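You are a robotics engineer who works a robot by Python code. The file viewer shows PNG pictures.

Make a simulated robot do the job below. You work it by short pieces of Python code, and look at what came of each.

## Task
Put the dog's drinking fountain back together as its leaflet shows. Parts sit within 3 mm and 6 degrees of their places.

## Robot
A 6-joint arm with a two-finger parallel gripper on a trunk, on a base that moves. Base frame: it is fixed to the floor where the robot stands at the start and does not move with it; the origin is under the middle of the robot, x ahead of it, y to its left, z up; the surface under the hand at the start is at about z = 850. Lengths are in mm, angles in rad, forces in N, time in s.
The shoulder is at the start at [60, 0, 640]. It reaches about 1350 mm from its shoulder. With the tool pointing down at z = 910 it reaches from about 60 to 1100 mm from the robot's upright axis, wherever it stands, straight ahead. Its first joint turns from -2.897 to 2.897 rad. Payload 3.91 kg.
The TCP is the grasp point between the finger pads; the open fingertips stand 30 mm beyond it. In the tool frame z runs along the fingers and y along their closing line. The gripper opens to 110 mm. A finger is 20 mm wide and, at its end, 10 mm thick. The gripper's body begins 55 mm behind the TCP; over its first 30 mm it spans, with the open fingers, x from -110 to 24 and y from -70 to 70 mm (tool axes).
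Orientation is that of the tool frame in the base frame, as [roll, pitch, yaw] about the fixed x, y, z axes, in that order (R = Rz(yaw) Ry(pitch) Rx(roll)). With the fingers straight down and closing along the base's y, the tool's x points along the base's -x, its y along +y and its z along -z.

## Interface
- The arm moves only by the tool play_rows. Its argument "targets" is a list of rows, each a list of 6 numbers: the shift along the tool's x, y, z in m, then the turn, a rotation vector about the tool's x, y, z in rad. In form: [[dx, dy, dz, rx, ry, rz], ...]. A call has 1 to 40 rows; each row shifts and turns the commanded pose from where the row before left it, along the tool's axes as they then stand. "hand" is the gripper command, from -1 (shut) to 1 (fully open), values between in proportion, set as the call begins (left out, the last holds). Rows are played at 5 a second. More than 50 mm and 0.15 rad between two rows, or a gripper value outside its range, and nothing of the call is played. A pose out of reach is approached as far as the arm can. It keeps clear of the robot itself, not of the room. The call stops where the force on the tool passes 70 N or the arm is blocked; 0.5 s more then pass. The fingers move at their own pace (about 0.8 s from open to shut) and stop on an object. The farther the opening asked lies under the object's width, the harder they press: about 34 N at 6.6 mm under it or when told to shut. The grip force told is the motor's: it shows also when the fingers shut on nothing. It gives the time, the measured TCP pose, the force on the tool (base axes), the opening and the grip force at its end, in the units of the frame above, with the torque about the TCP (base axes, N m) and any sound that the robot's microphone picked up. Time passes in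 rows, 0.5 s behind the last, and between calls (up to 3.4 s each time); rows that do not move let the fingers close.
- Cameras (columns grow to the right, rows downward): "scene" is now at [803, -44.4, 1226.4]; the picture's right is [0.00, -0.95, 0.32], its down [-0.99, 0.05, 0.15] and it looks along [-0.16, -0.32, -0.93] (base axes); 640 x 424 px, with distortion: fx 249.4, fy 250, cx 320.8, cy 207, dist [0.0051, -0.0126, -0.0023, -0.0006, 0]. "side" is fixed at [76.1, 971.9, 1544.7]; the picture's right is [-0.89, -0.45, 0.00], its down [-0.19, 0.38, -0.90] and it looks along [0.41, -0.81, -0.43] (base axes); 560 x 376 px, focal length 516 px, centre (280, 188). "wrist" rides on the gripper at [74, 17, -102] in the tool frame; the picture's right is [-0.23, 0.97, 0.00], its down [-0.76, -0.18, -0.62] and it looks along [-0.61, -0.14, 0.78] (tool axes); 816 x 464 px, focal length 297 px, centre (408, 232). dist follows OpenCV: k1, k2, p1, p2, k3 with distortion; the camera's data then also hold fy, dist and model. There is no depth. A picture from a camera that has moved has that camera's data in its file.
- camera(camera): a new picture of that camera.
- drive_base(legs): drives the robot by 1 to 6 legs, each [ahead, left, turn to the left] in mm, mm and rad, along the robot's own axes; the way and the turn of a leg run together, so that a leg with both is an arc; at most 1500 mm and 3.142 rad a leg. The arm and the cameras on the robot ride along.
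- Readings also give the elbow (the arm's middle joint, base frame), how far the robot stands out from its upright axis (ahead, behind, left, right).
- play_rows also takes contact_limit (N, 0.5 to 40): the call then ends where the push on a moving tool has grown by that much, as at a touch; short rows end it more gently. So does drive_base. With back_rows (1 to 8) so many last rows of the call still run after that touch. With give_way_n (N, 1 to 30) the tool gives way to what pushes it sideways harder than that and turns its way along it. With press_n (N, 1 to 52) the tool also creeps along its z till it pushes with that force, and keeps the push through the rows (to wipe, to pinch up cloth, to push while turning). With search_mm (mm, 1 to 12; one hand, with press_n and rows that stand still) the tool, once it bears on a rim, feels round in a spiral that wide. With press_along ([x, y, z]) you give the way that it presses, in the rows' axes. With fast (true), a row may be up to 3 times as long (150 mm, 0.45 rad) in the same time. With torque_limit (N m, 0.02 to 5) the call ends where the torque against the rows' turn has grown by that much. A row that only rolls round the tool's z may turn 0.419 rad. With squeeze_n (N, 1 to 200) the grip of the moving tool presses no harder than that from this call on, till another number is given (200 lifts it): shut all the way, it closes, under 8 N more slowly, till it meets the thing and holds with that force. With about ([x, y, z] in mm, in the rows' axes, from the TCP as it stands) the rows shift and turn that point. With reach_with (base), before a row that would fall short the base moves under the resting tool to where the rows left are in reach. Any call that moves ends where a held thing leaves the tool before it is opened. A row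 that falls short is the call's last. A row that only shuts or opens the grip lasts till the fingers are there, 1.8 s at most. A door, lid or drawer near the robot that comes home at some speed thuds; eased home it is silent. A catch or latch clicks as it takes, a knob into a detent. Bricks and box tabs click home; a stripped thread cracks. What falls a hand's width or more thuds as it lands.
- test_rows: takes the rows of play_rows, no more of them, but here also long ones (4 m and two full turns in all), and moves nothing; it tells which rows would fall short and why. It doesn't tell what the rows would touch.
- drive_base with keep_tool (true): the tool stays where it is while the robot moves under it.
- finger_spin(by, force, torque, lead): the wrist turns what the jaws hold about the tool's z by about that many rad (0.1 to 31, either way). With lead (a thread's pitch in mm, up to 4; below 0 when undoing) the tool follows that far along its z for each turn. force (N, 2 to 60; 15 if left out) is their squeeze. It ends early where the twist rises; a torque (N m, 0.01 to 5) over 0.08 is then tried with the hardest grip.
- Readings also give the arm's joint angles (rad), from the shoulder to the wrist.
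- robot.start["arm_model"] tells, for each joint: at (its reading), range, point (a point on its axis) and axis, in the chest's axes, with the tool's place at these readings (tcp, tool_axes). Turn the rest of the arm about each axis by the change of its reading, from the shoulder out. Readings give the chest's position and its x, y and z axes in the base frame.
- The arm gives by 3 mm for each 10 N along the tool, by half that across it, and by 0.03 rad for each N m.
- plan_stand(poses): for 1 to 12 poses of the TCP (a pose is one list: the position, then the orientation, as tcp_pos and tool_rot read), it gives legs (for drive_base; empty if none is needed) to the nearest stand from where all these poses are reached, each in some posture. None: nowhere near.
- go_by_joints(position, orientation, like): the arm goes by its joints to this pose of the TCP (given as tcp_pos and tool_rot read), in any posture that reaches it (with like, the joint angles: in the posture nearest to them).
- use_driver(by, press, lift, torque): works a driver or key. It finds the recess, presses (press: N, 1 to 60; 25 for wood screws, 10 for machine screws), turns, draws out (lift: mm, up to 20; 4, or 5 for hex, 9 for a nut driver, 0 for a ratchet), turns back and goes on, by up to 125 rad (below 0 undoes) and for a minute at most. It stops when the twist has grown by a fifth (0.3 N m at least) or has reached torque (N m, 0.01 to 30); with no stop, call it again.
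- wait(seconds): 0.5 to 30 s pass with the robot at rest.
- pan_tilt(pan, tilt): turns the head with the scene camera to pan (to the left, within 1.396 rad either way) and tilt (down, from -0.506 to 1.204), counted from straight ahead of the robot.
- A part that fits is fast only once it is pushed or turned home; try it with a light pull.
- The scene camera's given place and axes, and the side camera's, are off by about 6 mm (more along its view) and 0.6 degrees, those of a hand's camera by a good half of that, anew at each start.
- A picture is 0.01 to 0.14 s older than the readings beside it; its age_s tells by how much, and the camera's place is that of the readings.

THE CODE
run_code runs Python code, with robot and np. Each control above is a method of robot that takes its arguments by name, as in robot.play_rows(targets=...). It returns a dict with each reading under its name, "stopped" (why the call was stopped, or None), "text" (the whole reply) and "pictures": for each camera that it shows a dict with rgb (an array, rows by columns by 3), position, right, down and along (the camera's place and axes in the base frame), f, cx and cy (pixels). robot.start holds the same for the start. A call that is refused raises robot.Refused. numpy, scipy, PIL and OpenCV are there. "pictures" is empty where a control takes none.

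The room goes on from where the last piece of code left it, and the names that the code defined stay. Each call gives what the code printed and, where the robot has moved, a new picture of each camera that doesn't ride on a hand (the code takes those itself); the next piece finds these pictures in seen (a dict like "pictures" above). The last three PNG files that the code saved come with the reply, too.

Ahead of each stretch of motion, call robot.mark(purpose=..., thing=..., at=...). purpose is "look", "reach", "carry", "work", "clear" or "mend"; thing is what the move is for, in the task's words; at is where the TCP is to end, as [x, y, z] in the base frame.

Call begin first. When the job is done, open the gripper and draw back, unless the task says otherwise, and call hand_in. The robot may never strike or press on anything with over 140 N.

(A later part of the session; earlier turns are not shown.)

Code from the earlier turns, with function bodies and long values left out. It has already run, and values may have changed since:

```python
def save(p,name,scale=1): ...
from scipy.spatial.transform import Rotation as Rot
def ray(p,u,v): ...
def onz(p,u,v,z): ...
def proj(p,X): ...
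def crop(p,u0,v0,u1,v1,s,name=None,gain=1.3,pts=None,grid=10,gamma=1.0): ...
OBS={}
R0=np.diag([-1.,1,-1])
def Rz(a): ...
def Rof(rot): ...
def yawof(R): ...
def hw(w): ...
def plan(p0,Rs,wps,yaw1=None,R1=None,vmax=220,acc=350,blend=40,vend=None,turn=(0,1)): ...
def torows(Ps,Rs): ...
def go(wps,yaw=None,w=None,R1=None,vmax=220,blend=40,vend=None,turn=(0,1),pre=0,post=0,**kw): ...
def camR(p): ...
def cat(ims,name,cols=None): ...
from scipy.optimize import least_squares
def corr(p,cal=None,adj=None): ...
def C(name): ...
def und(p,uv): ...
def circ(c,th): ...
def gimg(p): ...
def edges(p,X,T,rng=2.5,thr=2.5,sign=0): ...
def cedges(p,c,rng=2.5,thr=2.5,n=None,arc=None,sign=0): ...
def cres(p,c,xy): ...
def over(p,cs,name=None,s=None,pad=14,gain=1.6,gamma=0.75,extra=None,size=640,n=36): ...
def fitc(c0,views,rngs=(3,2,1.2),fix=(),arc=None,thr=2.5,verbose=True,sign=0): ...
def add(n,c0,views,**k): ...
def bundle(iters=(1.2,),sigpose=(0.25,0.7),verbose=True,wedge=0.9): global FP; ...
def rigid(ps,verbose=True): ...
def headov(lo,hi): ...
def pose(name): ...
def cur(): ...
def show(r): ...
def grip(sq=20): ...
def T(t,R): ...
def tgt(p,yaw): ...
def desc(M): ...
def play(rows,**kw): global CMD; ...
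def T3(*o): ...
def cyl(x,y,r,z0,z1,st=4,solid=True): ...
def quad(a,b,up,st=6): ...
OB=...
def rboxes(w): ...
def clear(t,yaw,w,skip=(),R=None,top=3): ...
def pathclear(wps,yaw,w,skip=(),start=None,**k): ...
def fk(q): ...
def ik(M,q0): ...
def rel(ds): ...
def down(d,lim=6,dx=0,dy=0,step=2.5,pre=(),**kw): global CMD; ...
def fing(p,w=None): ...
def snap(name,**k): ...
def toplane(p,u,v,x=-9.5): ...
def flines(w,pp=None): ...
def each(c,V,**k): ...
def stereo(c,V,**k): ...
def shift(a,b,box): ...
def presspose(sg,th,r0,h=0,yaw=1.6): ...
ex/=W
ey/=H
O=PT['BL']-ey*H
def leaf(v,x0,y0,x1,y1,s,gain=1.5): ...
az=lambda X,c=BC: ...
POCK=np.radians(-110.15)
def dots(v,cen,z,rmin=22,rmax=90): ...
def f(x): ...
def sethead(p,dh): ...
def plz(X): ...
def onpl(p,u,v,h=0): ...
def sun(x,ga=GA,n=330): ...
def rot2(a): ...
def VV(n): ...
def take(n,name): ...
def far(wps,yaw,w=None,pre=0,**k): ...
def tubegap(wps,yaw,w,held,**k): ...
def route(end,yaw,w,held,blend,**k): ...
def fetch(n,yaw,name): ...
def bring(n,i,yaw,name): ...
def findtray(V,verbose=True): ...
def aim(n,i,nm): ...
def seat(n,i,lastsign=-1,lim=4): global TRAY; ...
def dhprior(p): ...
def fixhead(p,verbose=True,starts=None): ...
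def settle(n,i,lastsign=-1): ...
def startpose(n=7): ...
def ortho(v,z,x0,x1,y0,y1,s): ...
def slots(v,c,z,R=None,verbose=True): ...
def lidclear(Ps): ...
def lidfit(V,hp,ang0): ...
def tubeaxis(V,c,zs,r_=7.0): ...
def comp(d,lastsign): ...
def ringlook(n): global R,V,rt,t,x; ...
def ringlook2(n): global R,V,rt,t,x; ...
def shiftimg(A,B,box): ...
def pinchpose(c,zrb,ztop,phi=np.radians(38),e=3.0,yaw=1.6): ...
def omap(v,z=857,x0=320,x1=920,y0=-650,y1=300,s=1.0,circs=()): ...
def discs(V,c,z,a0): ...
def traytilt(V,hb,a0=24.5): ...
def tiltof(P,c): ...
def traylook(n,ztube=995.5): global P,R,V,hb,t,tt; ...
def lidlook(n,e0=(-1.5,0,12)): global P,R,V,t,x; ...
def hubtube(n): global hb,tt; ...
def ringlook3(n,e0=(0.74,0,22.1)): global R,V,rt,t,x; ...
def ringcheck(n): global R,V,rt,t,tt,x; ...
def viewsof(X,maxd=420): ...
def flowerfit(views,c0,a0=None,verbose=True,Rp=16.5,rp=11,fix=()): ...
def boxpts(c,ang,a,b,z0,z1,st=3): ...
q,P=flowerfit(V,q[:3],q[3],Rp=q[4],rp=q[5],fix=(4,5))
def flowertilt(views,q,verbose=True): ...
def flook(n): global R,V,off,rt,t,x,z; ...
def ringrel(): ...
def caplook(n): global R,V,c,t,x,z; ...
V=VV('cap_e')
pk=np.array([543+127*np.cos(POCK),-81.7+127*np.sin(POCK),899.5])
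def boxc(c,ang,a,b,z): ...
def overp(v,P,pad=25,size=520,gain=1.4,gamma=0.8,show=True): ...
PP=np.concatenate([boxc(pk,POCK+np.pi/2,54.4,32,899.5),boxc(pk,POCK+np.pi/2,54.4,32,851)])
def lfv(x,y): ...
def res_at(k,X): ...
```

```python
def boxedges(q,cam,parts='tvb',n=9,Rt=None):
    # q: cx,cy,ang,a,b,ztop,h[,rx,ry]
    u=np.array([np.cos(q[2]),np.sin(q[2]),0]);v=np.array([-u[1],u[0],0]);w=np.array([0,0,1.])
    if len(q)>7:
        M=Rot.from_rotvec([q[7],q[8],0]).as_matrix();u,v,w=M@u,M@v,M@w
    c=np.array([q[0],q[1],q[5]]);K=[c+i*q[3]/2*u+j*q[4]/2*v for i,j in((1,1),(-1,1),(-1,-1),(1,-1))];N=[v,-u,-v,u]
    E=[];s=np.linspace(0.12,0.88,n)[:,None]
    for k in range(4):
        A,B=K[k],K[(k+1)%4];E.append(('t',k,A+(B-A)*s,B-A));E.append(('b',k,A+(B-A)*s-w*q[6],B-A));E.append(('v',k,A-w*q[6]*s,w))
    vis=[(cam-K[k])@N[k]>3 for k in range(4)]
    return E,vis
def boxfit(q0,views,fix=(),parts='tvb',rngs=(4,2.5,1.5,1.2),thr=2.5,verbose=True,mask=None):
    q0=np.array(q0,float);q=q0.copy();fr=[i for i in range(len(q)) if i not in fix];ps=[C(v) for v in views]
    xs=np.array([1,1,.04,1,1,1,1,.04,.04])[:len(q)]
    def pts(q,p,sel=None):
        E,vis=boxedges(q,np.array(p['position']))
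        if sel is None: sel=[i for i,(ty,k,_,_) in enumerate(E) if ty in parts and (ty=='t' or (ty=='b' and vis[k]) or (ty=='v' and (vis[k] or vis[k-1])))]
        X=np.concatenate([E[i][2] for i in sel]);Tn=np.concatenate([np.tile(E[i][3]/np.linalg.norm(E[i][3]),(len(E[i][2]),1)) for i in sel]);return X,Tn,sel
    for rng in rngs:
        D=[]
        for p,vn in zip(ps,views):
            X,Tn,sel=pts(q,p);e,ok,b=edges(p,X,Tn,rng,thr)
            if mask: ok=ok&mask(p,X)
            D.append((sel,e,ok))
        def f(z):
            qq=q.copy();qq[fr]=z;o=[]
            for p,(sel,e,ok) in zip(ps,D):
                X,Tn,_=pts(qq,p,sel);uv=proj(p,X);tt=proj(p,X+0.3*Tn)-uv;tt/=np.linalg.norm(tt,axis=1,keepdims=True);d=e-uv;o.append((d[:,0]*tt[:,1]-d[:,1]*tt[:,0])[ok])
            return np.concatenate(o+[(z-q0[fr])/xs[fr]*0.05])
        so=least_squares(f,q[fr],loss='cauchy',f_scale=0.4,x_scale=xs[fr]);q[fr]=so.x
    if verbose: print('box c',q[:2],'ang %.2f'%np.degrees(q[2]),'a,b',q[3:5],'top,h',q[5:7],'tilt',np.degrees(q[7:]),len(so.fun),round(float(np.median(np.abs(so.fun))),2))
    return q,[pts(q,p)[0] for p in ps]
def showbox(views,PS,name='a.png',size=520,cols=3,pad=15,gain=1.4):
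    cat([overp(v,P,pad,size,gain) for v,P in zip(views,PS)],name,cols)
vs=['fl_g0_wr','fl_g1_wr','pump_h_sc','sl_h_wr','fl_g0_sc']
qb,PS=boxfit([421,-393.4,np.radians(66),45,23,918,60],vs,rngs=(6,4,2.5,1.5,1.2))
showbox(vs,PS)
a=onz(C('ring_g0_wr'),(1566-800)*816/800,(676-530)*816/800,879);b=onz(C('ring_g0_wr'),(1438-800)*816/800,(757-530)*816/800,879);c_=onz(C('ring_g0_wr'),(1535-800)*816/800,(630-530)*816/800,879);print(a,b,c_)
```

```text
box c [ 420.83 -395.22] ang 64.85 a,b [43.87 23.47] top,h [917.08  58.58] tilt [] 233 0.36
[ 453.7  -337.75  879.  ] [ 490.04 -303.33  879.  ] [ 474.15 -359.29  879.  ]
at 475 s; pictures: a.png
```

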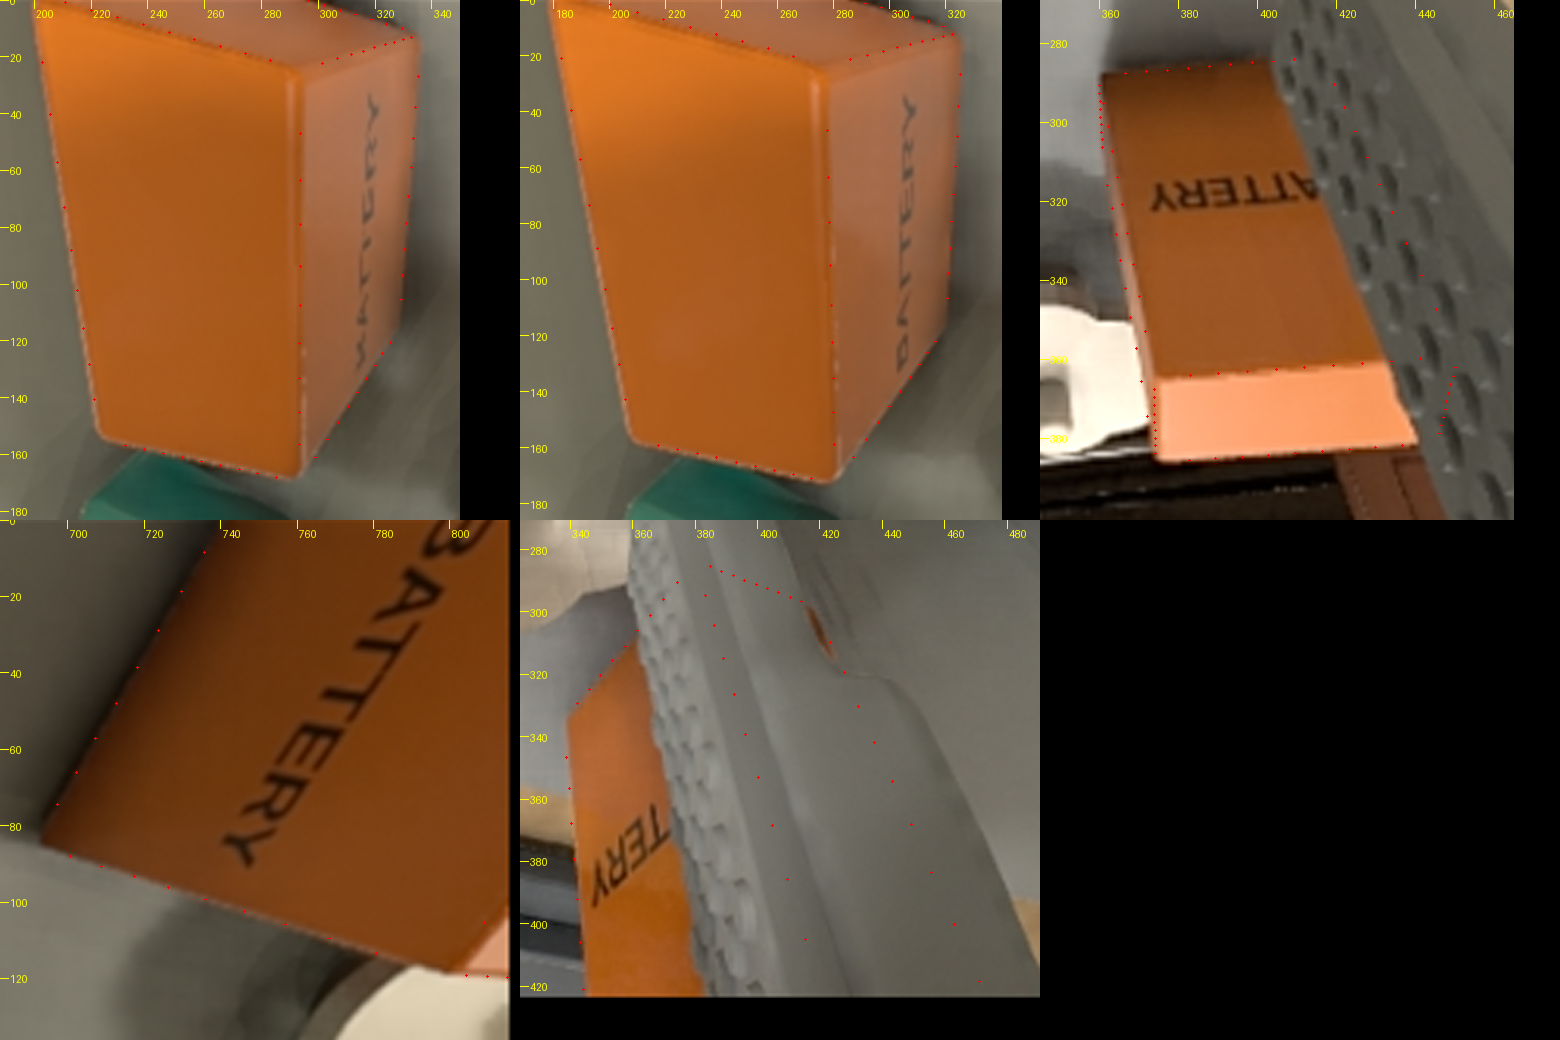

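```python
vs=['ring_g0_wr','fl_g0_sc','fl_g1_sc','pump_h_sc','sl_h_wr','fl_g0_wr']
qc,PS=boxfit([482.5,-331.5,np.radians(43.5),51,30,879,21],vs,rngs=(8,5,2.5,1.5,1.2))
showbox(vs,PS)
vs=['k4_s_sc','k1_s_sc','w1_p_sc','w3_p_sc','k4_p_sc','k1_p_sc']
def pmask(p,X):
    # not hidden by the bowl (r 106, top 945)
    o=np.array(p['position']);s=(945-X[:,2])/(o[2]-X[:,2]);Y=X+(o-X)*s[:,None];return np.linalg.norm(Y[:,:2]-[543,-81.7],axis=1)>110
qo,PS=boxfit([*pk[:2],POCK+np.pi/2,54.4,32,899.5,49],vs,fix=(6,),parts='t',mask=pmask,rngs=(4,2.5,1.5,1.2))
qi,PS2=boxfit([*qo[:3],qo[3]-7,qo[4]-7,qo[5],45],vs,fix=(6,),parts='t',mask=pmask,rngs=(4,2.5,1.5,1.2))
showbox(vs,[np.concatenate([a,b]) for a,b in zip(PS,PS2)],'b.png')
```

```text
box c [ 483.24 -330.74] ang 44.28 a,b [50.4  29.97] top,h [880.63  22.95] tilt [] 383 0.34
box c [ 498.75 -200.3 ] ang -20.12 a,b [54.04 33.59] top,h [900.22  49.  ] tilt [] 83 0.19
box c [ 499.61 -200.35] ang -20.41 a,b [45.75 27.71] top,h [899.49  45.  ] tilt [] 106 0.24
at 475 s; pictures: a.png, b.png
```

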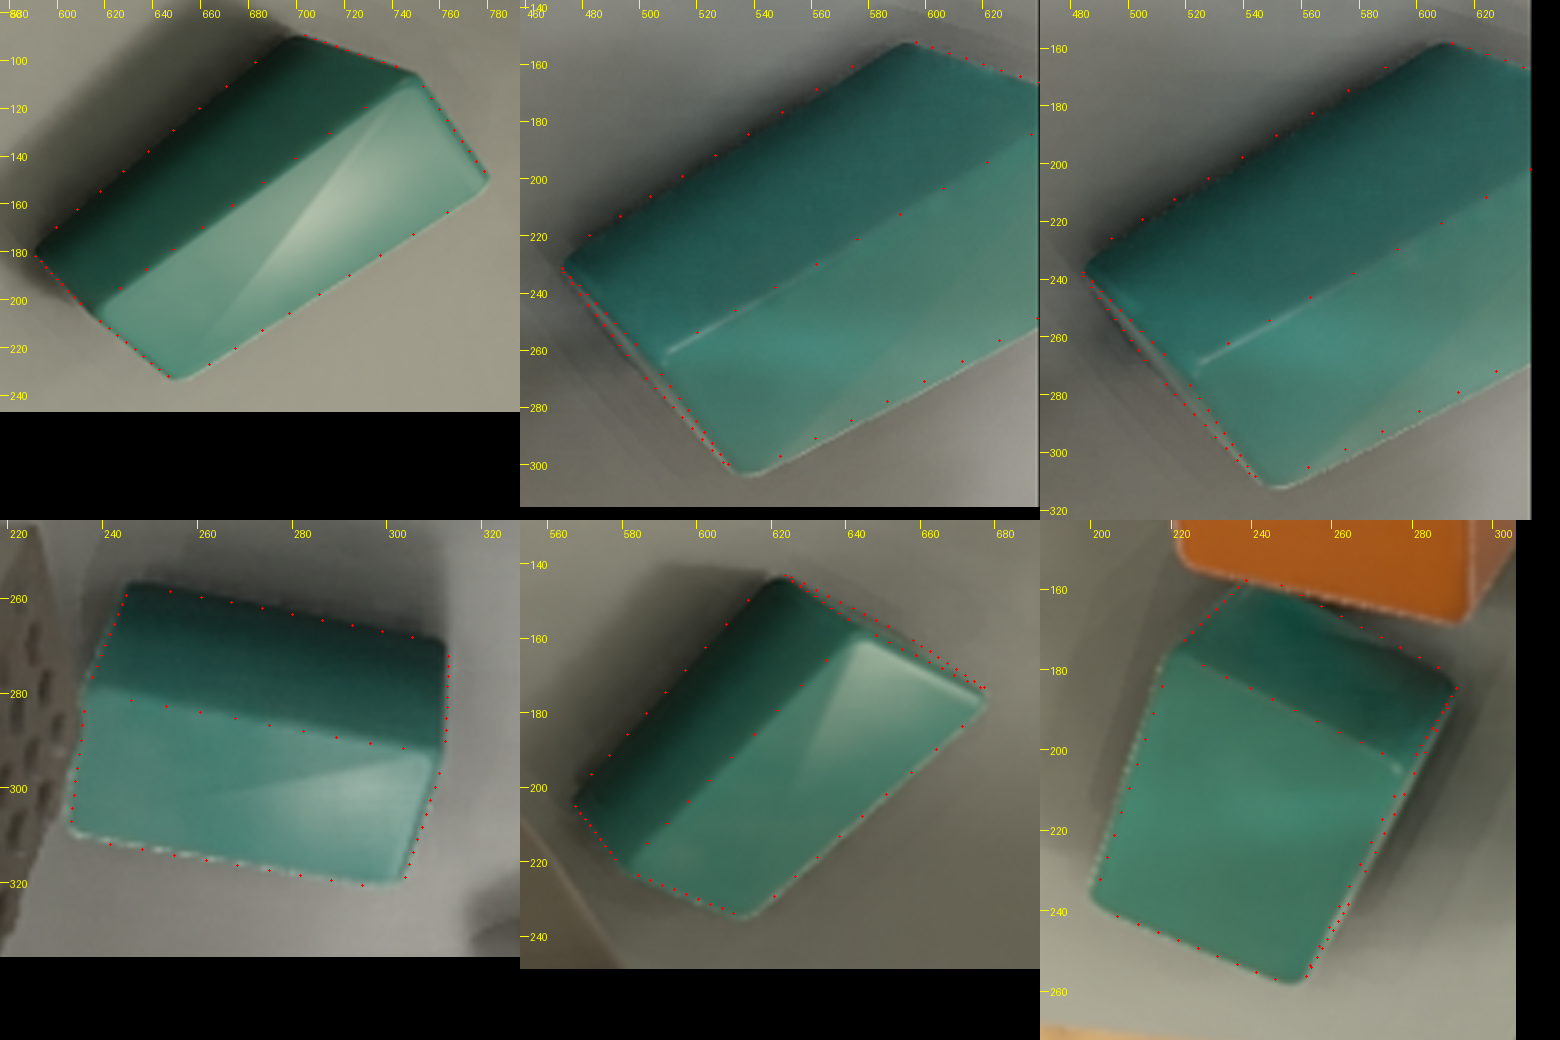

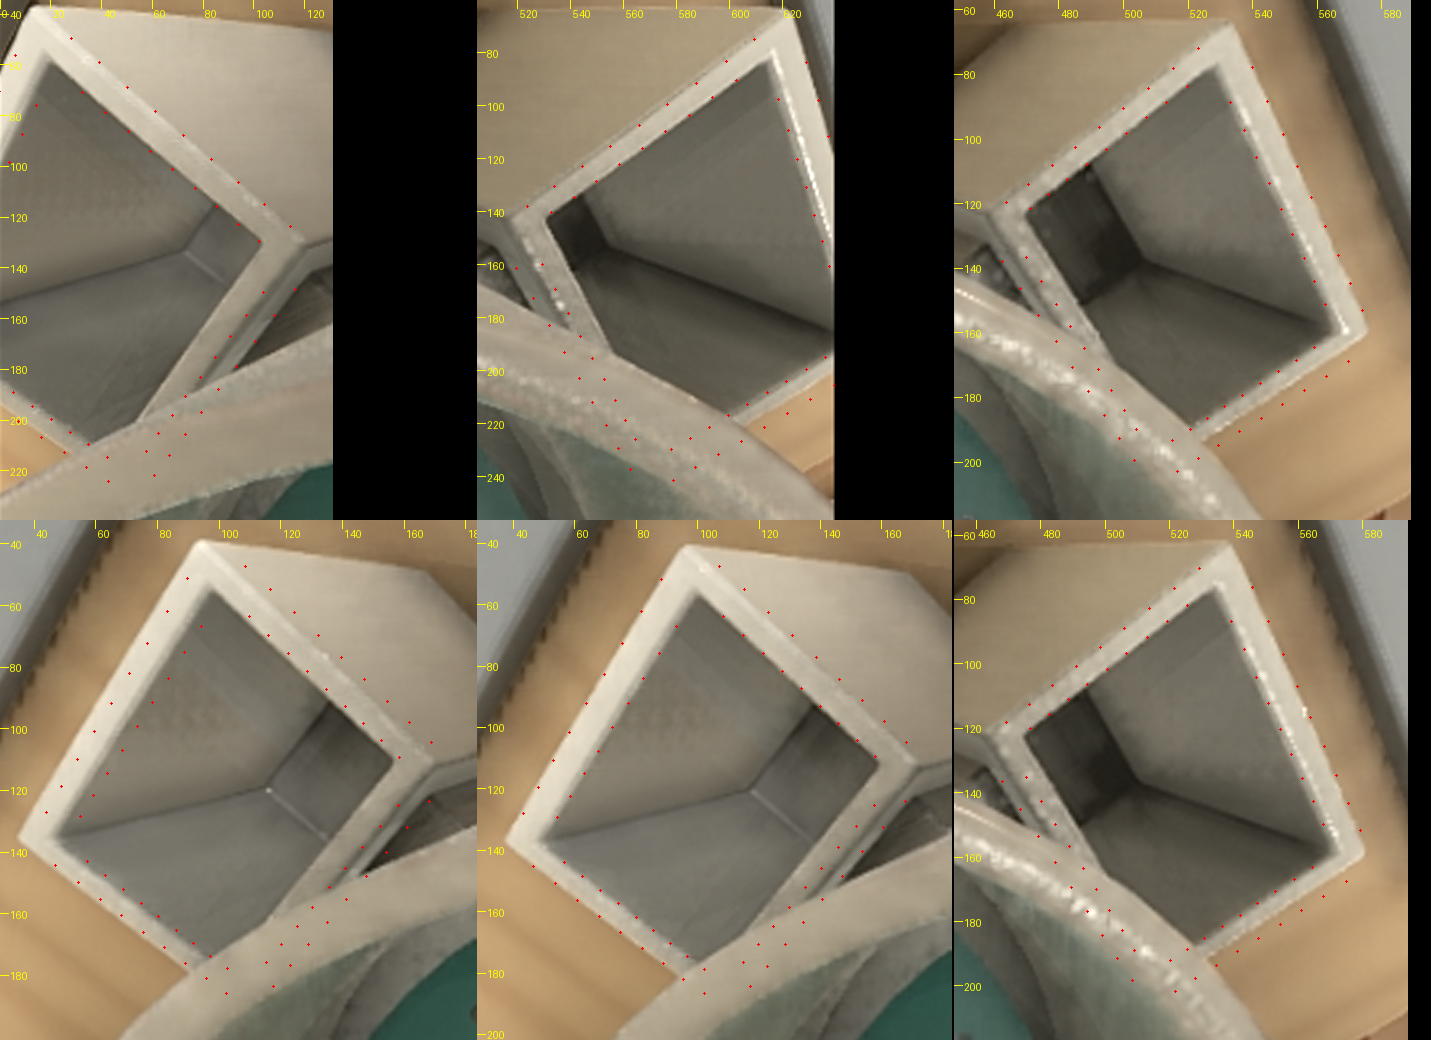

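```python
PK=np.array([499.25,-200.8,899.5]);YP=POCK
print(rboxes(50))
for zt in (932.5,935,945,985):
    print(zt,clear(np.array([*PK[:2],zt]),YP,58,top=5))
yb=qb[2]-np.pi/2;gb=np.array([qb[0],qb[1],qb[5]+19]);print(yb,gb,clear(gb,yb,62,('bat',)))
print(robot.plan_stand(poses=[[*map(float,gb),*map(float,Rot.from_matrix(Rz(yb)@R0).as_euler('xyz'))],[*map(float,PK[:2]),932.,*map(float,Rot.from_matrix(Rz(YP)@R0).as_euler('xyz'))]])['text'])
t,R=cur()
wps=[[t[0]-3,t[1]-8,1075],[gb[0]+10,gb[1]+40,1050],[gb[0],gb[1],985],gb]
pathclear(wps,yb,62,skip=(),blend=[15,70,25],turn=(0.1,0.8))
Ps,Rr=plan(t,R,wps,yb,blend=[15,70,25],turn=(0.1,0.8));rows=torows(Ps,Rr)
Ps2,Rr2=plan(gb,Rz(yb)@R0,[[gb[0],gb[1],1000],[PK[0]-10,PK[1]-30,1000],[PK[0],PK[1],990],[PK[0],PK[1],932]],YP);rows2=torows(Ps2,Rr2)
print(len(rows),len(rows2));print(robot.test_rows(targets=rows+rows2)['text'])
```

```text
{'f1': (array([[1., 0., 0.],
       [0., 1., 0.],
       [0., 0., 1.]]), array([0., 0., 0.]), [-10, 25.0, 0], [10, 36.0, 30]), 'f2': (array([[1., 0., 0.],
       [0., 1., 0.],
       [0., 0., 1.]]), array([0., 0., 0.]), [-10, -36.0, 0], [10, -25.0, 30]), 'f1u': (array([[1., 0., 0.],
       [0., 1., 0.],
       [0., 0., 1.]]), array([0., 0., 0.]), [-11, 25.0, -55], [11, 44.0, 6]), 'f2u': (array([[1., 0., 0.],
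       [0., 1., 0.],
       [0., 0., 1.]]), array([0., 0., 0.]), [-11, -44.0, -55], [11, -25.0, 6]), 'body': (array([[1., 0., 0.],
       [0., 1., 0.],
       [0., 0., 1.]]), array([0., 0., 0.]), [-24, -70, -110], [24, 70, -55]), 'wcam': (array([[1., 0., 0.],
       [0., 1., 0.],
       [0., 0., 1.]]), array([0., 0., 0.]), [60, -12, -140], [112, 46, -85]), 'wrist': (array([[1., 0., 0.],
       [0., 1., 0.],
       [0., 0., 1.]]), array([0., 0., 0.]), [-50, -50, -260], [50, 50, -110]), 'brk': (array([[1., 0., 0.],
       [0., 1., 0.],
       [0., 0., 1.]]), array([0., 0., 0.]), [-100, -25, -145], [0, 25, -112]), 'head': (array([[-0.  ,  0.88,  0.48],
       [-1.  ,  0.  , -0.  ],
       [-0.  , -0.48,  0.88]]), array([-60.81,  -0.16, -33.75]), [-27, -20, -77], [27, 18, -14])}
932.5 [(3.8, 'tubeasm', 'wcam'), (11.3, 'lid', 'f1u'), (11.3, 'lid', 'f2u'), (15.4, 'bowl', 'f2u'), (15.5, 'bowl', 'f1u')]
935 [(4.8, 'tubeasm', 'wcam'), (11.3, 'lid', 'f1u'), (11.3, 'lid', 'f2u'), (15.4, 'bowl', 'f2u'), (15.5, 'bowl', 'f1u')]
945 [(11.3, 'lid', 'f1u'), (11.3, 'lid', 'f2u'), (12.2, 'lid', 'f1'), (12.3, 'lid', 'f2'), (13.5, 'tubeasm', 'wcam')]
985 [(14.5, 'lid', 'f1'), (14.6, 'lid', 'f2'), (18.7, 'bowl', 'f1'), (18.7, 'bowl', 'f2'), (33.7, 'lid', 'f1u')]
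-0.43897719923418244 [ 420.83 -395.22  936.08] [(33.8, 'bcov', 'f1'), (52.0, 'bcov', 'f1u'), (95.1, 'bcov', 'f2')]
legs: []
path clearance [((6.1, 'bat', 'f1'), 23), ((6.1, 'bat', 'f1'), 23), ((6.1, 'bat', 'f1'), 24)] rows 26
26 13
every row is in reach
at 475 s; pictures: scene, side
```

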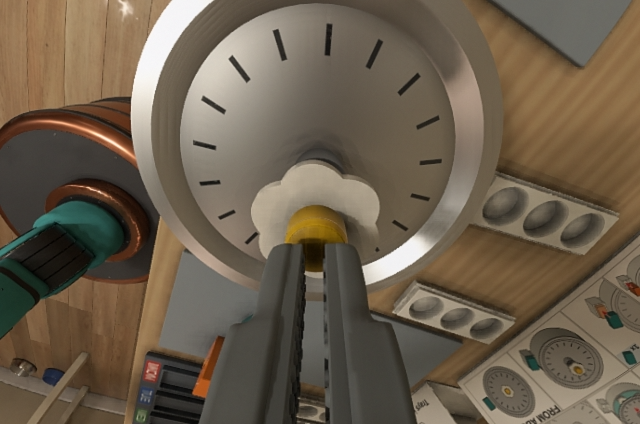

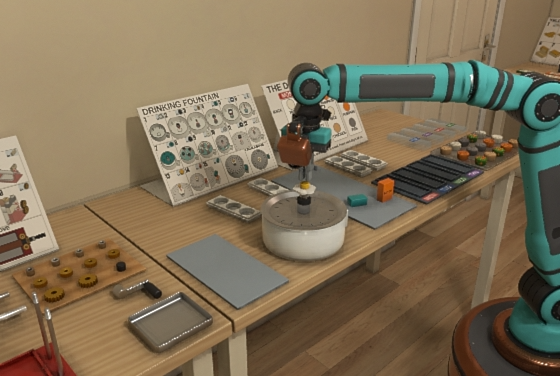

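```python
def vhit(v,u_,v_,xy):
    p=C(v);o=np.array(p['position']);d=ray(p,u_,v_);s=((np.array(xy)-o[:2])@d[:2])/(d[:2]@d[:2]);X=o+d*s;return X[2],np.linalg.norm(X[:2]-xy)
for v,top,bot in (('w3_p_sc',(47,138),(116,125)),('k4_p_sc',(51,139),(115,123)),('w1_p_sc',(565,160.5),(507,137)),('k1_p_sc',(571,161),(511,140))):
    A=onz(C(v),*top,899.5);print(v,A,vhit(v,*bot,A[:2]))
def Rlean(yaw,lean):
    # hand leans toward the yaw direction (head side goes down)
    return Rz(yaw)@Rot.from_rotvec([0,lean,0]).as_matrix()@R0
LE=np.radians(10);Rp=Rlean(YP,LE);print(Rp[:,2],np.cos(YP),np.sin(YP))
for ztip in (902,904,914):
    tp=np.array([*PK[:2],ztip])-Rp[:,2]*30;print(tp,clear(tp,0,58,R=Rp,top=5))
```

```text
w3_p_sc [ 517.17 -222.32  899.5 ] (np.float64(859.0064577181902), np.float64(2.471324399454975))
k4_p_sc [ 516.2  -220.45  899.5 ] (np.float64(861.0074288880355), np.float64(0.6449567508167916))
w1_p_sc [ 473.76 -204.83  899.5 ] (np.float64(857.7074299855124), np.float64(0.9323901229718499))
k1_p_sc [ 472.64 -204.42  899.5 ] (np.float64(858.4741552849831), np.float64(0.5059542092185888))
[ 0.06  0.16 -0.98] -0.34447907795997695 -0.9387939948933653
[ 497.46 -205.69  931.54] [(16.5, 'bowl', 'f2'), (16.6, 'bowl', 'f1'), (18.2, 'lid', 'f2u'), (18.3, 'lid', 'f1u'), (19.6, 'bowl', 'f1u')]
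[ 497.46 -205.69  933.54] [(16.6, 'bowl', 'f2'), (16.7, 'bowl', 'f1'), (17.9, 'lid', 'f2u'), (18.0, 'lid', 'f1u'), (19.6, 'bowl', 'f1u')]
[ 497.46 -205.69  943.54] [(16.2, 'lid', 'f1u'), (16.2, 'lid', 'f2u'), (16.5, 'bowl', 'f2'), (16.6, 'bowl', 'f1'), (17.1, 'lid', 'f2')]
at 475 s; pictures: none, as the robot has not moved
```

```python
Rb=Rlean(yb,LE);gb=np.array([qb[0],qb[1],qb[5]-12])-Rb[:,2]*30
t,R=cur()
wps=[[t[0]-3,t[1]-8,1078],[gb[0]+10,gb[1]+40,1050],[gb[0],gb[1],985],gb]
pathclear(wps,None,62,R1=Rb,blend=[15,70,25],turn=(0.1,0.8))
robot.mark(purpose='reach',thing='battery',at=list(map(float,gb)))
r=go(wps,R1=Rb,w=62,blend=[15,70,25],turn=(0.1,0.8),vend=(45,8))
o=snap('bat_g0');V=VV('bat_g0');t,R=cur()
q,PS=boxfit(qb,V,fix=(6,),rngs=(7,4,2.5,1.5,1.2))
print('tip point in box',Rz(-q[2])@(t+R[:,2]*30-[q[0],q[1],q[5]]),'closing line',np.degrees(np.arctan2(R[1,1],R[0,1])))
showbox(V,PS,size=750,pad=40)
```

```text
path clearance [((6.0, 'bat', 'f1'), 23), ((6.0, 'bat', 'f1'), 23), ((6.0, 'bat', 'f1'), 24)] rows 26
t 480.1 tcp [425.5, -399.7, 935.7] yaw -0.441 zax [-0.1564, 0.0766] F [0.0, 0.4, 0.3] M [0.01, 0.01, 0.0] w 61.9 gf 0.0 stopped None
   read-cmd [-1.5 -1.8 18.1 -1.7  0.  -5.6]
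   rows 26 miss [-0.05 -2.27  1.08]
   pose spread [[-0.3, -0.4, 0.0], [-0.0, 0.0, -0.1], [0.3, 0.4, 0.1]]
Traceback (most recent call last):
  File "code213", line 7, in <module>
    o=snap('bat_g0');V=VV('bat_g0');t,R=cur()
  File "code41", line 5, in snap
    if k.get('head',True) and o[0]['cam']=='scene': fixhead(o[0])
                                                    ~~~~~~~^^^^^^
  File "code85", line 7, in fixhead
    X,Tn=flines(p['width']-0.2);Xw=X@R.T+p['tcp'];Tw=Tn@R.T
         ~~~~~~^^^^^^^^^^^^^^^^
  File "code45", line 11, in flines
    return np.array(X),np.array(Tn,float)
           ~~~~~~~~^^^
ValueError: setting an array element with a sequence. The requested array has an inhomogeneous shape after 2 dimensions. The detected shape was (64, 3) + inhomogeneous part.
at 480 s; pictures: scene, side
```

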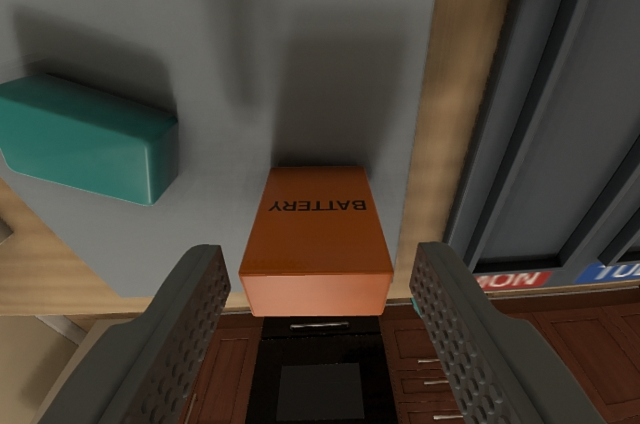

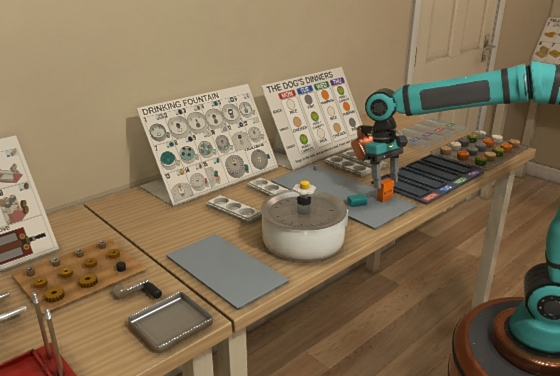

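```python
def refitPP():
    PP0=np.array([-7.5,10.9,-8,16.0])
    ks=['pump_h_sc','pump_p_sc','imp_h_sc','imp_g0_sc','imp_p_sc','imp_r_sc','cov_h_sc','cov_p_sc','c_sc']
    x=np.r_[PP0,np.concatenate([[*OBS[k]['dh'],0] for k in ks])]
    for rng in(4,2.5,1.5):
        Es=[]
        for i,k in enumerate(ks):
            p=OBS[k];R=Rof(p['rot']);q=dict(p);sethead(q,x[4+3*i:]);X,Tn=flines(p['width']+x[6+3*i],x[:4]);Es.append(edges(corr(q),X@R.T+p['tcp'],Tn@R.T,rng,2))
        def f(x):
            o=[]
            for i,k in enumerate(ks):
                p=OBS[k];R=Rof(p['rot']);q=dict(p);sethead(q,x[4+3*i:]);c=corr(q);X,Tn=flines(p['width']+x[6+3*i],x[:4]);Xw=X@R.T+p['tcp']
                uv=proj(c,Xw);t=proj(c,Xw+0.05*Tn@R.T)-uv;t/=np.linalg.norm(t,axis=1,keepdims=True);d=Es[i][0]-uv;o+=[(d[:,0]*t[:,1]-d[:,1]*t[:,0])[Es[i][1]],[x[6+3*i]*0.5]]
            return np.concatenate(o)
        so=least_squares(f,x,loss='cauchy',f_scale=0.5);x=so.x
    print(x[:4],np.median(np.abs(so.fun)));return x[:4]
PP=refitPP()
for k in ('cap_d_sc','fl_g0_sc'):
    p=dict(OBS[k]);d0=np.array(p['dh']);fixhead(p);print(d0,p['dh'])
o=snap('bat_g0');V=VV('bat_g0');t,R=cur()
q,PS=boxfit(qb,V,fix=(6,),rngs=(7,4,2.5,1.5,1.2))
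print('tip point in box',Rz(-q[2])@(t+R[:,2]*30-[q[0],q[1],q[5]]),'closing line',np.degrees(np.arctan2(R[1,1],R[0,1])))
showbox(V,PS,size=750,pad=40)
```

```text
[ -9.13  10.64 -10.09  14.66] 0.23135859515908586
[12.11  5.18] [12.13  5.14]
[12.04  4.67] [12.05  4.65]
   pose spread [[-0.3, -0.4, 0.0], [-0.0, 0.0, -0.1], [0.3, 0.4, 0.1]]
box c [ 421.41 -395.95] ang 64.29 a,b [43.   23.43] top,h [917.64  58.58] tilt [] 128 0.3
tip point in box [ -1.01  -0.16 -11.48] closing line 64.71249879289324
at 480 s; pictures: none, as the robot has not moved
```

```python
r=grip(20)
o=snap('bat_g1');V=VV('bat_g1');t,R=cur()
q1,PS=boxfit(np.r_[q[:2]-np.array([np.cos(q[2]),np.sin(q[2])]),q[2:],0,0],V,fix=(6,),rngs=(4,2.5,1.5,1.2))
q1,PS=boxfit(q1[:7],V,fix=(),rngs=(2.5,1.5,1.2))
print('tip point in box',Rz(-q1[2])@(t+R[:,2]*30-[q1[0],q1[1],q1[5]]),'closing line',np.degrees(np.arctan2(R[1,1],R[0,1])))
showbox(V,PS,size=750,pad=40)
```

```text
t 481.4 tcp [425.5, -398.4, 935.0] yaw -0.441 zax [-0.159, 0.0756] F [0.3, -0.4, -0.3] M [0.04, 0.0, 0.0] w 43.6 gf 19.9 stopped None
    mean force: [-0.05, -0.09, 0.25]
   read-cmd [-1.5 -0.5 17.4 -4.3 -1.  -5.6]
   pose spread [[-0.4, 0.8, -0.1], [0.5, 0.5, 0.4], [-0.0, -1.3, -0.3]]
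box c [ 421.14 -396.85] ang 64.48 a,b [43.26 22.45] top,h [917.59  58.58] tilt [0.61 1.03] 121 0.21
box c [ 420.65 -396.64] ang 64.76 a,b [43.21 23.25] top,h [917.37  59.7 ] tilt [] 127 0.2
tip point in box [ -0.03  -0.59 -11.79] closing line 64.68515622396991
at 481 s; pictures: scene, side
```

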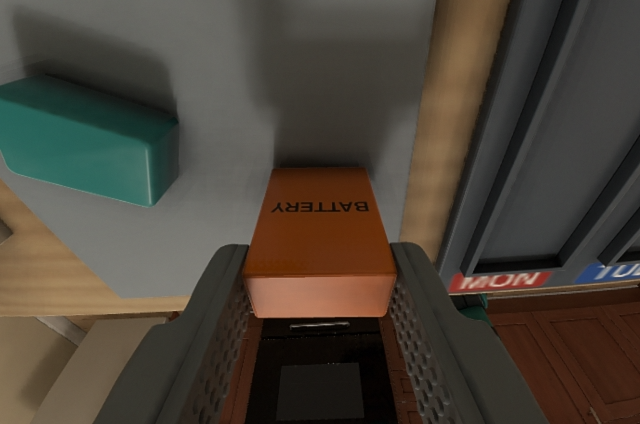

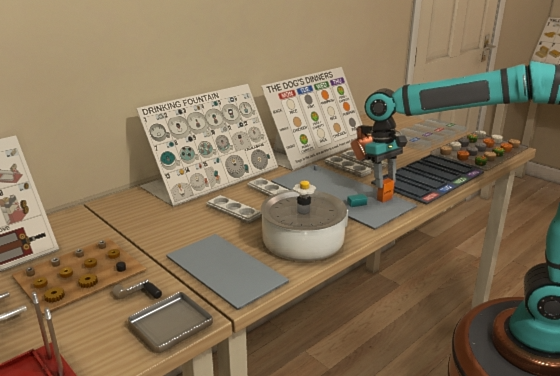

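```python
OB.pop('bat',None)
BE=R.T@(np.array([q1[0],q1[1],q1[5]])-t);BR=R.T@Rz(q1[2]);print(BE)
PA=np.radians(-20.2);ur=np.array([np.cos(POCK),np.sin(POCK),0])
Rp=Rz(PA)@BR.T
tp=PK+[0,0,9+59.5]+ur*2-Rp@BE;print(tp,Rp[:,2])
wps=[[t[0],t[1],1003],tp+ur*45+[0,0,18],tp]
pathclear(wps,None,44,R1=Rp,blend=[35,30],turn=(0.15,0.85))
Ps,Rr=plan(t,R,wps,None,Rp,blend=[35,30],turn=(0.15,0.85),vend=(40,10))
bp=boxpts([0,0],0,43.5,23.5,-59.5,0,6)
from scipy.spatial import cKDTree
kd=cKDTree(np.concatenate([OB[k] for k in('bcov','bowl','lid','tubeasm')]))
print([round(float(kd.query(p_+(BE+bp@BR.T)@R_.T)[0].min()),1) for p_,R_ in zip(Ps,Rr)])
print([round(float((p_+(BE+bp@BR.T)@R_.T)[:,2].min()),1) for p_,R_ in zip(Ps,Rr)])
```

```text
[ 2.66  0.05 18.5 ]
[ 496.44 -208.17  985.74] [ 0.06  0.16 -0.98]
path clearance [((17.2, 'lid', 'f2'), 18), ((18.2, 'lid', 'f1'), 18), ((19.2, 'lid', 'f1'), 17)] rows 19
[41.0, 41.0, 41.0, 41.0, 42.8, 48.1, 49.5, 46.1, 46.1, 46.2, 47.2, 53.1, 55.8, 42.2, 31.8, 24.1, 18.6, 14.8, 11.1, 9.0]
[857.9, 860.8, 867.5, 878.0, 892.2, 909.7, 923.6, 926.0, 926.1, 926.2, 926.3, 926.3, 925.0, 922.0, 918.3, 914.7, 912.4, 910.8, 909.3, 908.5]
at 481 s; pictures: none, as the robot has not moved
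```

```python
robot.mark(purpose='carry',thing='battery',at=list(map(float,tp)))
r=go(wps,R1=Rp,blend=[35,30],turn=(0.15,0.85),vend=(40,10),post=1)
o=snap('bat_p');V=VV('bat_p');t,R=cur()
def heldq(dim):
    t,R=cur();c=t+R@BE;M=R@BR;a=np.arctan2(M[1,0],M[0,0]);rv=Rot.from_matrix(M@Rz(a).T).as_rotvec()
    return np.r_[c[:2],a,dim[0],dim[1],c[2],dim[2],rv[:2]]
h0=heldq((43.2,23.3,59.6));print(h0)
hq,PS=boxfit(h0,V,fix=(3,4,6),rngs=(4,2.5,1.5,1.2))
pq=np.r_[PK[:2],PA,52.6,32.3,899.5,49]
_,PS2=boxfit(pq,V,fix=(3,4,5,6),rngs=(0.3,))
cat([overp(v,np.concatenate([a,b]),20,800) for v,a,b in zip(V,PS,PS2)],'a.png')
```

```text
t 485.6 tcp [496.8, -205.8, 986.0] yaw -1.925 zax [0.0644, 0.1639] F [0.5, 0.5, -1.0] M [0.02, -0.04, -0.02] w 43.6 gf 20.2 stopped None
   read-cmd [ 0.7  0.6 17.3 -1.8 -2.  -7. ]
   rows 20 miss [0.36 2.37 0.26]
   pose spread [[0.6, 0.7, 0.0], [0.2, -0.3, -0.1], [-0.8, -0.4, 0.1]]
[ 498.37 -201.05   -0.35   43.2    23.3   968.23   59.6    -0.     -0.  ]
box c [ 498.36 -201.21] ang -21.22 a,b [43.2 23.3] top,h [968.48  59.6 ] tilt [ 0.28 -0.88] 126 0.4
box c [ 499.23 -200.93] ang -20.15 a,b [52.6 32.3] top,h [899.5  49. ] tilt [] 46 0.26
at 486 s; pictures: scene, side, a.png
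```

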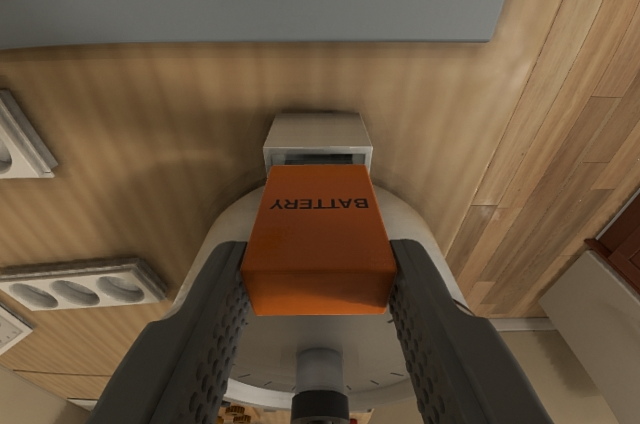

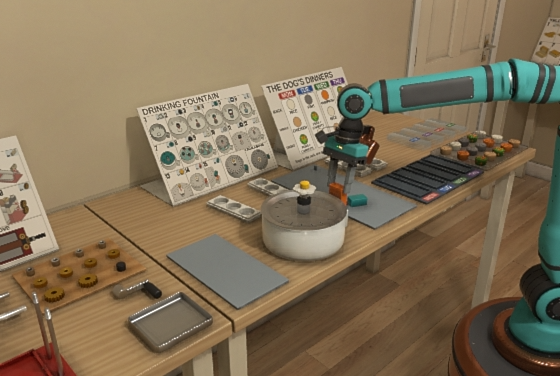

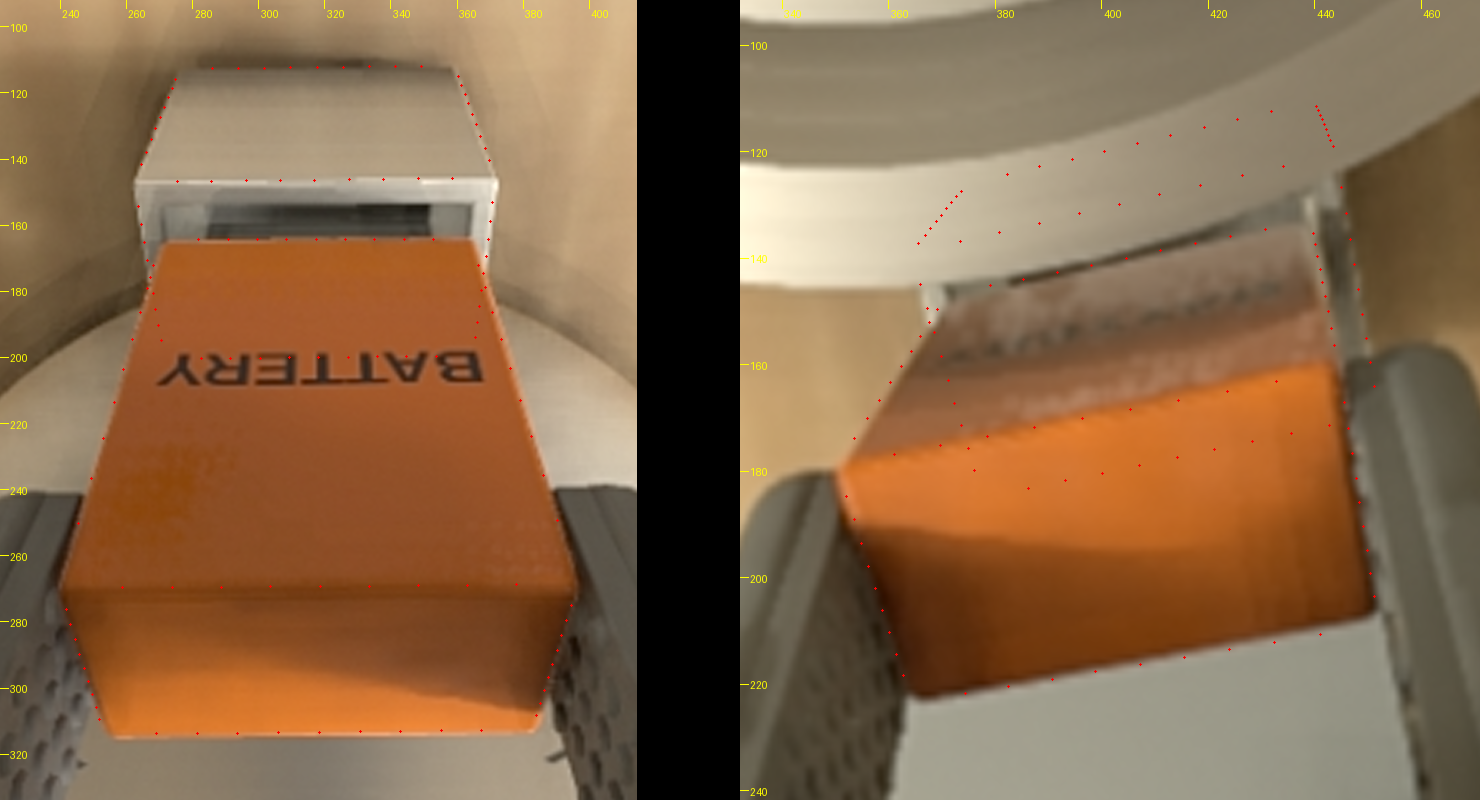

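```python
robot.mark(purpose='carry',thing='battery',at=[497.0,-205.9,935.7])
st=[3,3,2,1.5,1.5,2,3,5,5,5,5,5,4,2,1,1,1,1,1,1,1]
r=play(rel([[0.1 if i<3 else (0.1 if 6<i<11 else 0),0,-s] for i,s in enumerate(st)]),contact_limit=5)
o=snap('bat_s');V=VV('bat_s');t,R=cur()
h0=heldq((43.2,23.3,59.6));print(h0)
hq,PS=boxfit(h0,V,fix=(3,4,6,7,8),parts='t',rngs=(4,2.5,1.5,1.2))
_,PS2=boxfit(pq,V,fix=(3,4,5,6),rngs=(0.3,))
cat([overp(v,np.concatenate([a,b]),20,800) for v,a,b in zip(V,PS,PS2)],'a.png')
```

```text
t 488.3 tcp [496.6, -207.0, 956.9] yaw -1.925 zax [0.0593, 0.1679] F [-1.9, 1.6, -4.6] M [0.09, 0.11, 0.01] w 43.6 gf 20.1 stopped stopped in row 11: the force on the tool changed by as much as was asked; the commanded pose now lies on the row's line, as far along as the tool got
    stopped in row 11: the force on the tool changed by as much as was asked; the commanded pose now lies on the row's line, as far along as the tool got
   read-cmd [-0.3 -0.6 42.2 -6.9  2.  -7. ]
   pose spread [[-0.5, 0.2, -0.5], [0.2, 0.2, 0.4], [0.3, -0.4, 0.1]]
[ 499.16 -201.67   -0.35   43.2    23.3   939.64   59.6     0.      0.  ]
box c [ 499.18 -201.95] ang -20.21 a,b [43.2 23.3] top,h [939.81  59.6 ] tilt [0.16 0.11] 66 0.22
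box c [ 499.46 -200.71] ang -20.17 a,b [52.6 32.3] top,h [899.5  49. ] tilt [] 22 0.13
at 488 s; pictures: scene, side, a.png
```

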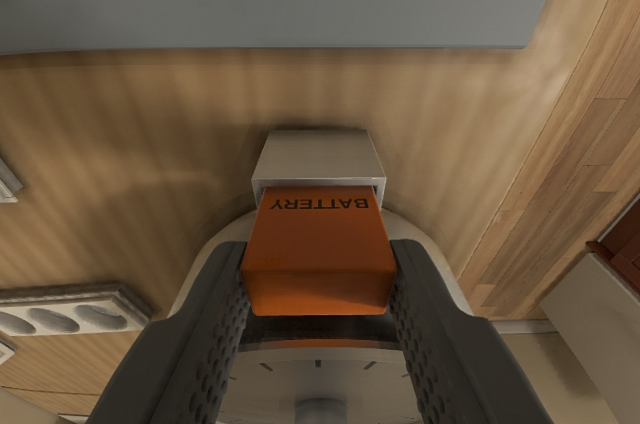

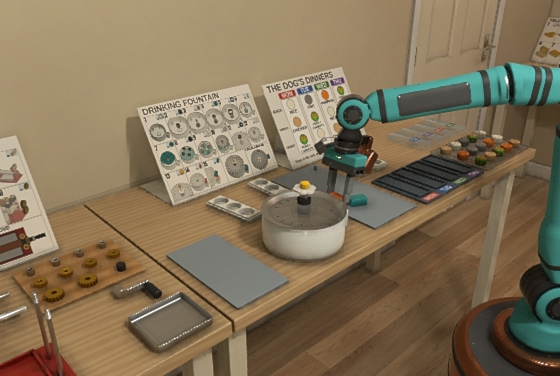

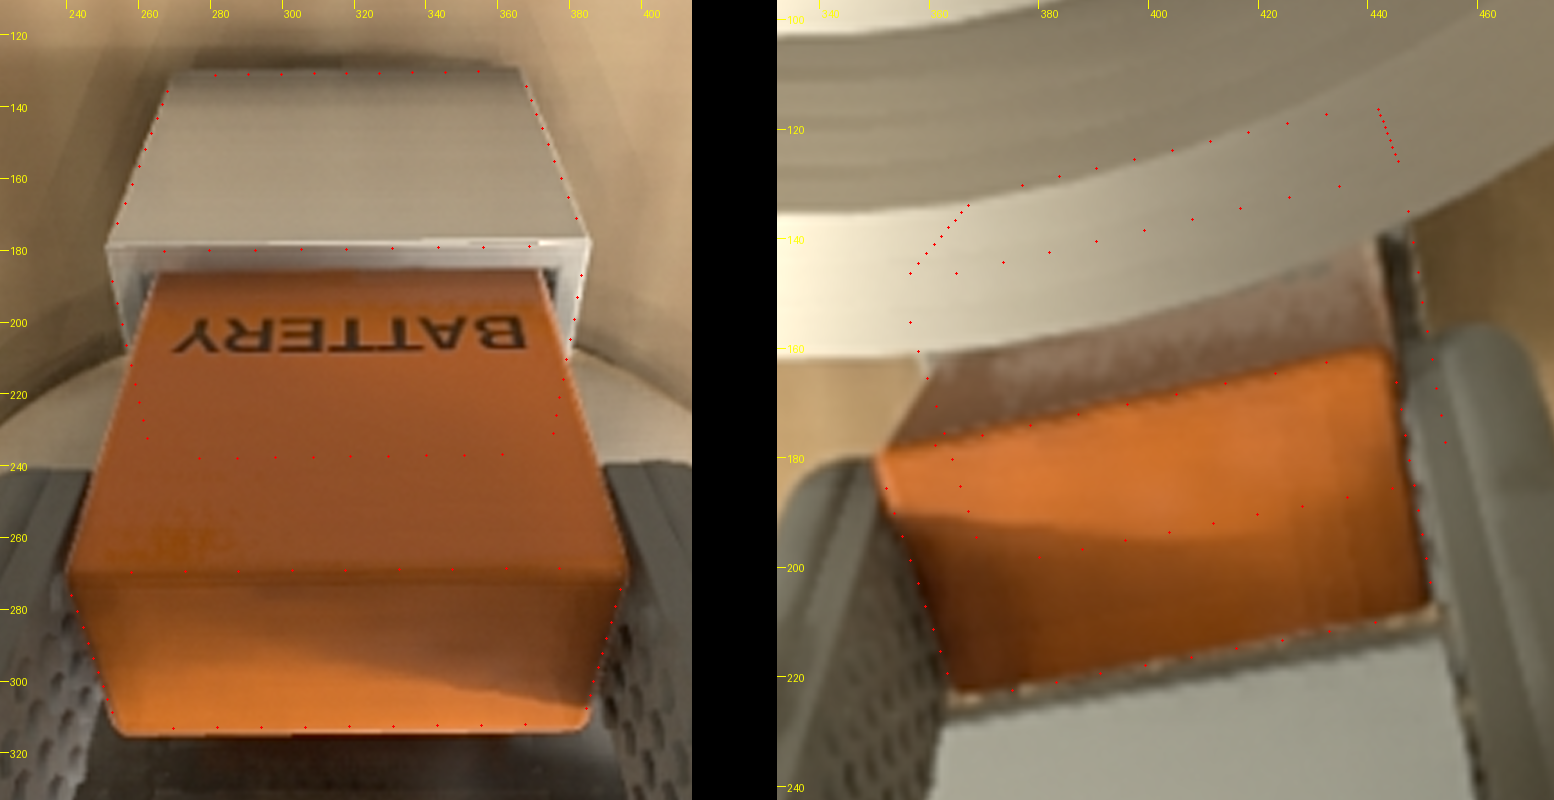

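```python
ut=np.array([np.cos(PA),np.sin(PA),0])
dl=-0.9*ut-0.4*ur
st=[3,4,4,3,2,1,1,1,1,1,1,1]
r=play(rel([dl*0.6+[0,0,-0.3],dl*0.4+[0,0,-1]]+[[0,0,-s] for s in st]),contact_limit=9)
o=snap('bat_s2');V=VV('bat_s2');t,R=cur()
h0=heldq((43.2,23.3,59.6));print(h0)
hq,PS=boxfit(h0,V,fix=(3,4,6,7,8),parts='t',rngs=(4,2.5,1.5,1.2))
_,PS2=boxfit(pq,V,fix=(3,4,5,6),rngs=(0.3,))
cat([overp(v,np.concatenate([a,b]),20,800) for v,a,b in zip(V,PS,PS2)],'a.png')
```

```text
t 490.2 tcp [496.6, -206.6, 950.8] yaw -1.922 zax [0.0711, 0.1636] F [1.6, -0.3, -4.5] M [-0.06, -0.05, 0.03] w 43.6 gf 19.7 stopped stopped in row 7: the force on the tool changed by as much as was asked; the commanded pose now lies on the row's line, as far along as the tool got
    stopped in row 7: the force on the tool changed by as much as was asked; the commanded pose now lies on the row's line, as far along as the tool got
   read-cmd [ 0.3 -0.9 60.5  4.9 -2.3 -4. ]
   pose spread [[0.2, 0.2, 0.2], [-0.3, -0.1, -0.1], [0.1, -0.1, -0.1]]
[ 498.71 -201.28   -0.35   43.2    23.3   932.88   59.6    -0.     -0.01]
box c [ 498.71 -201.59] ang -20.23 a,b [43.2 23.3] top,h [933.04  59.6 ] tilt [-0.03 -0.66] 66 0.24
box c [ 499.17 -200.95] ang -20.44 a,b [52.6 32.3] top,h [899.5  49. ] tilt [] 36 0.1
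at 490 s; pictures: scene, side, a.png
```

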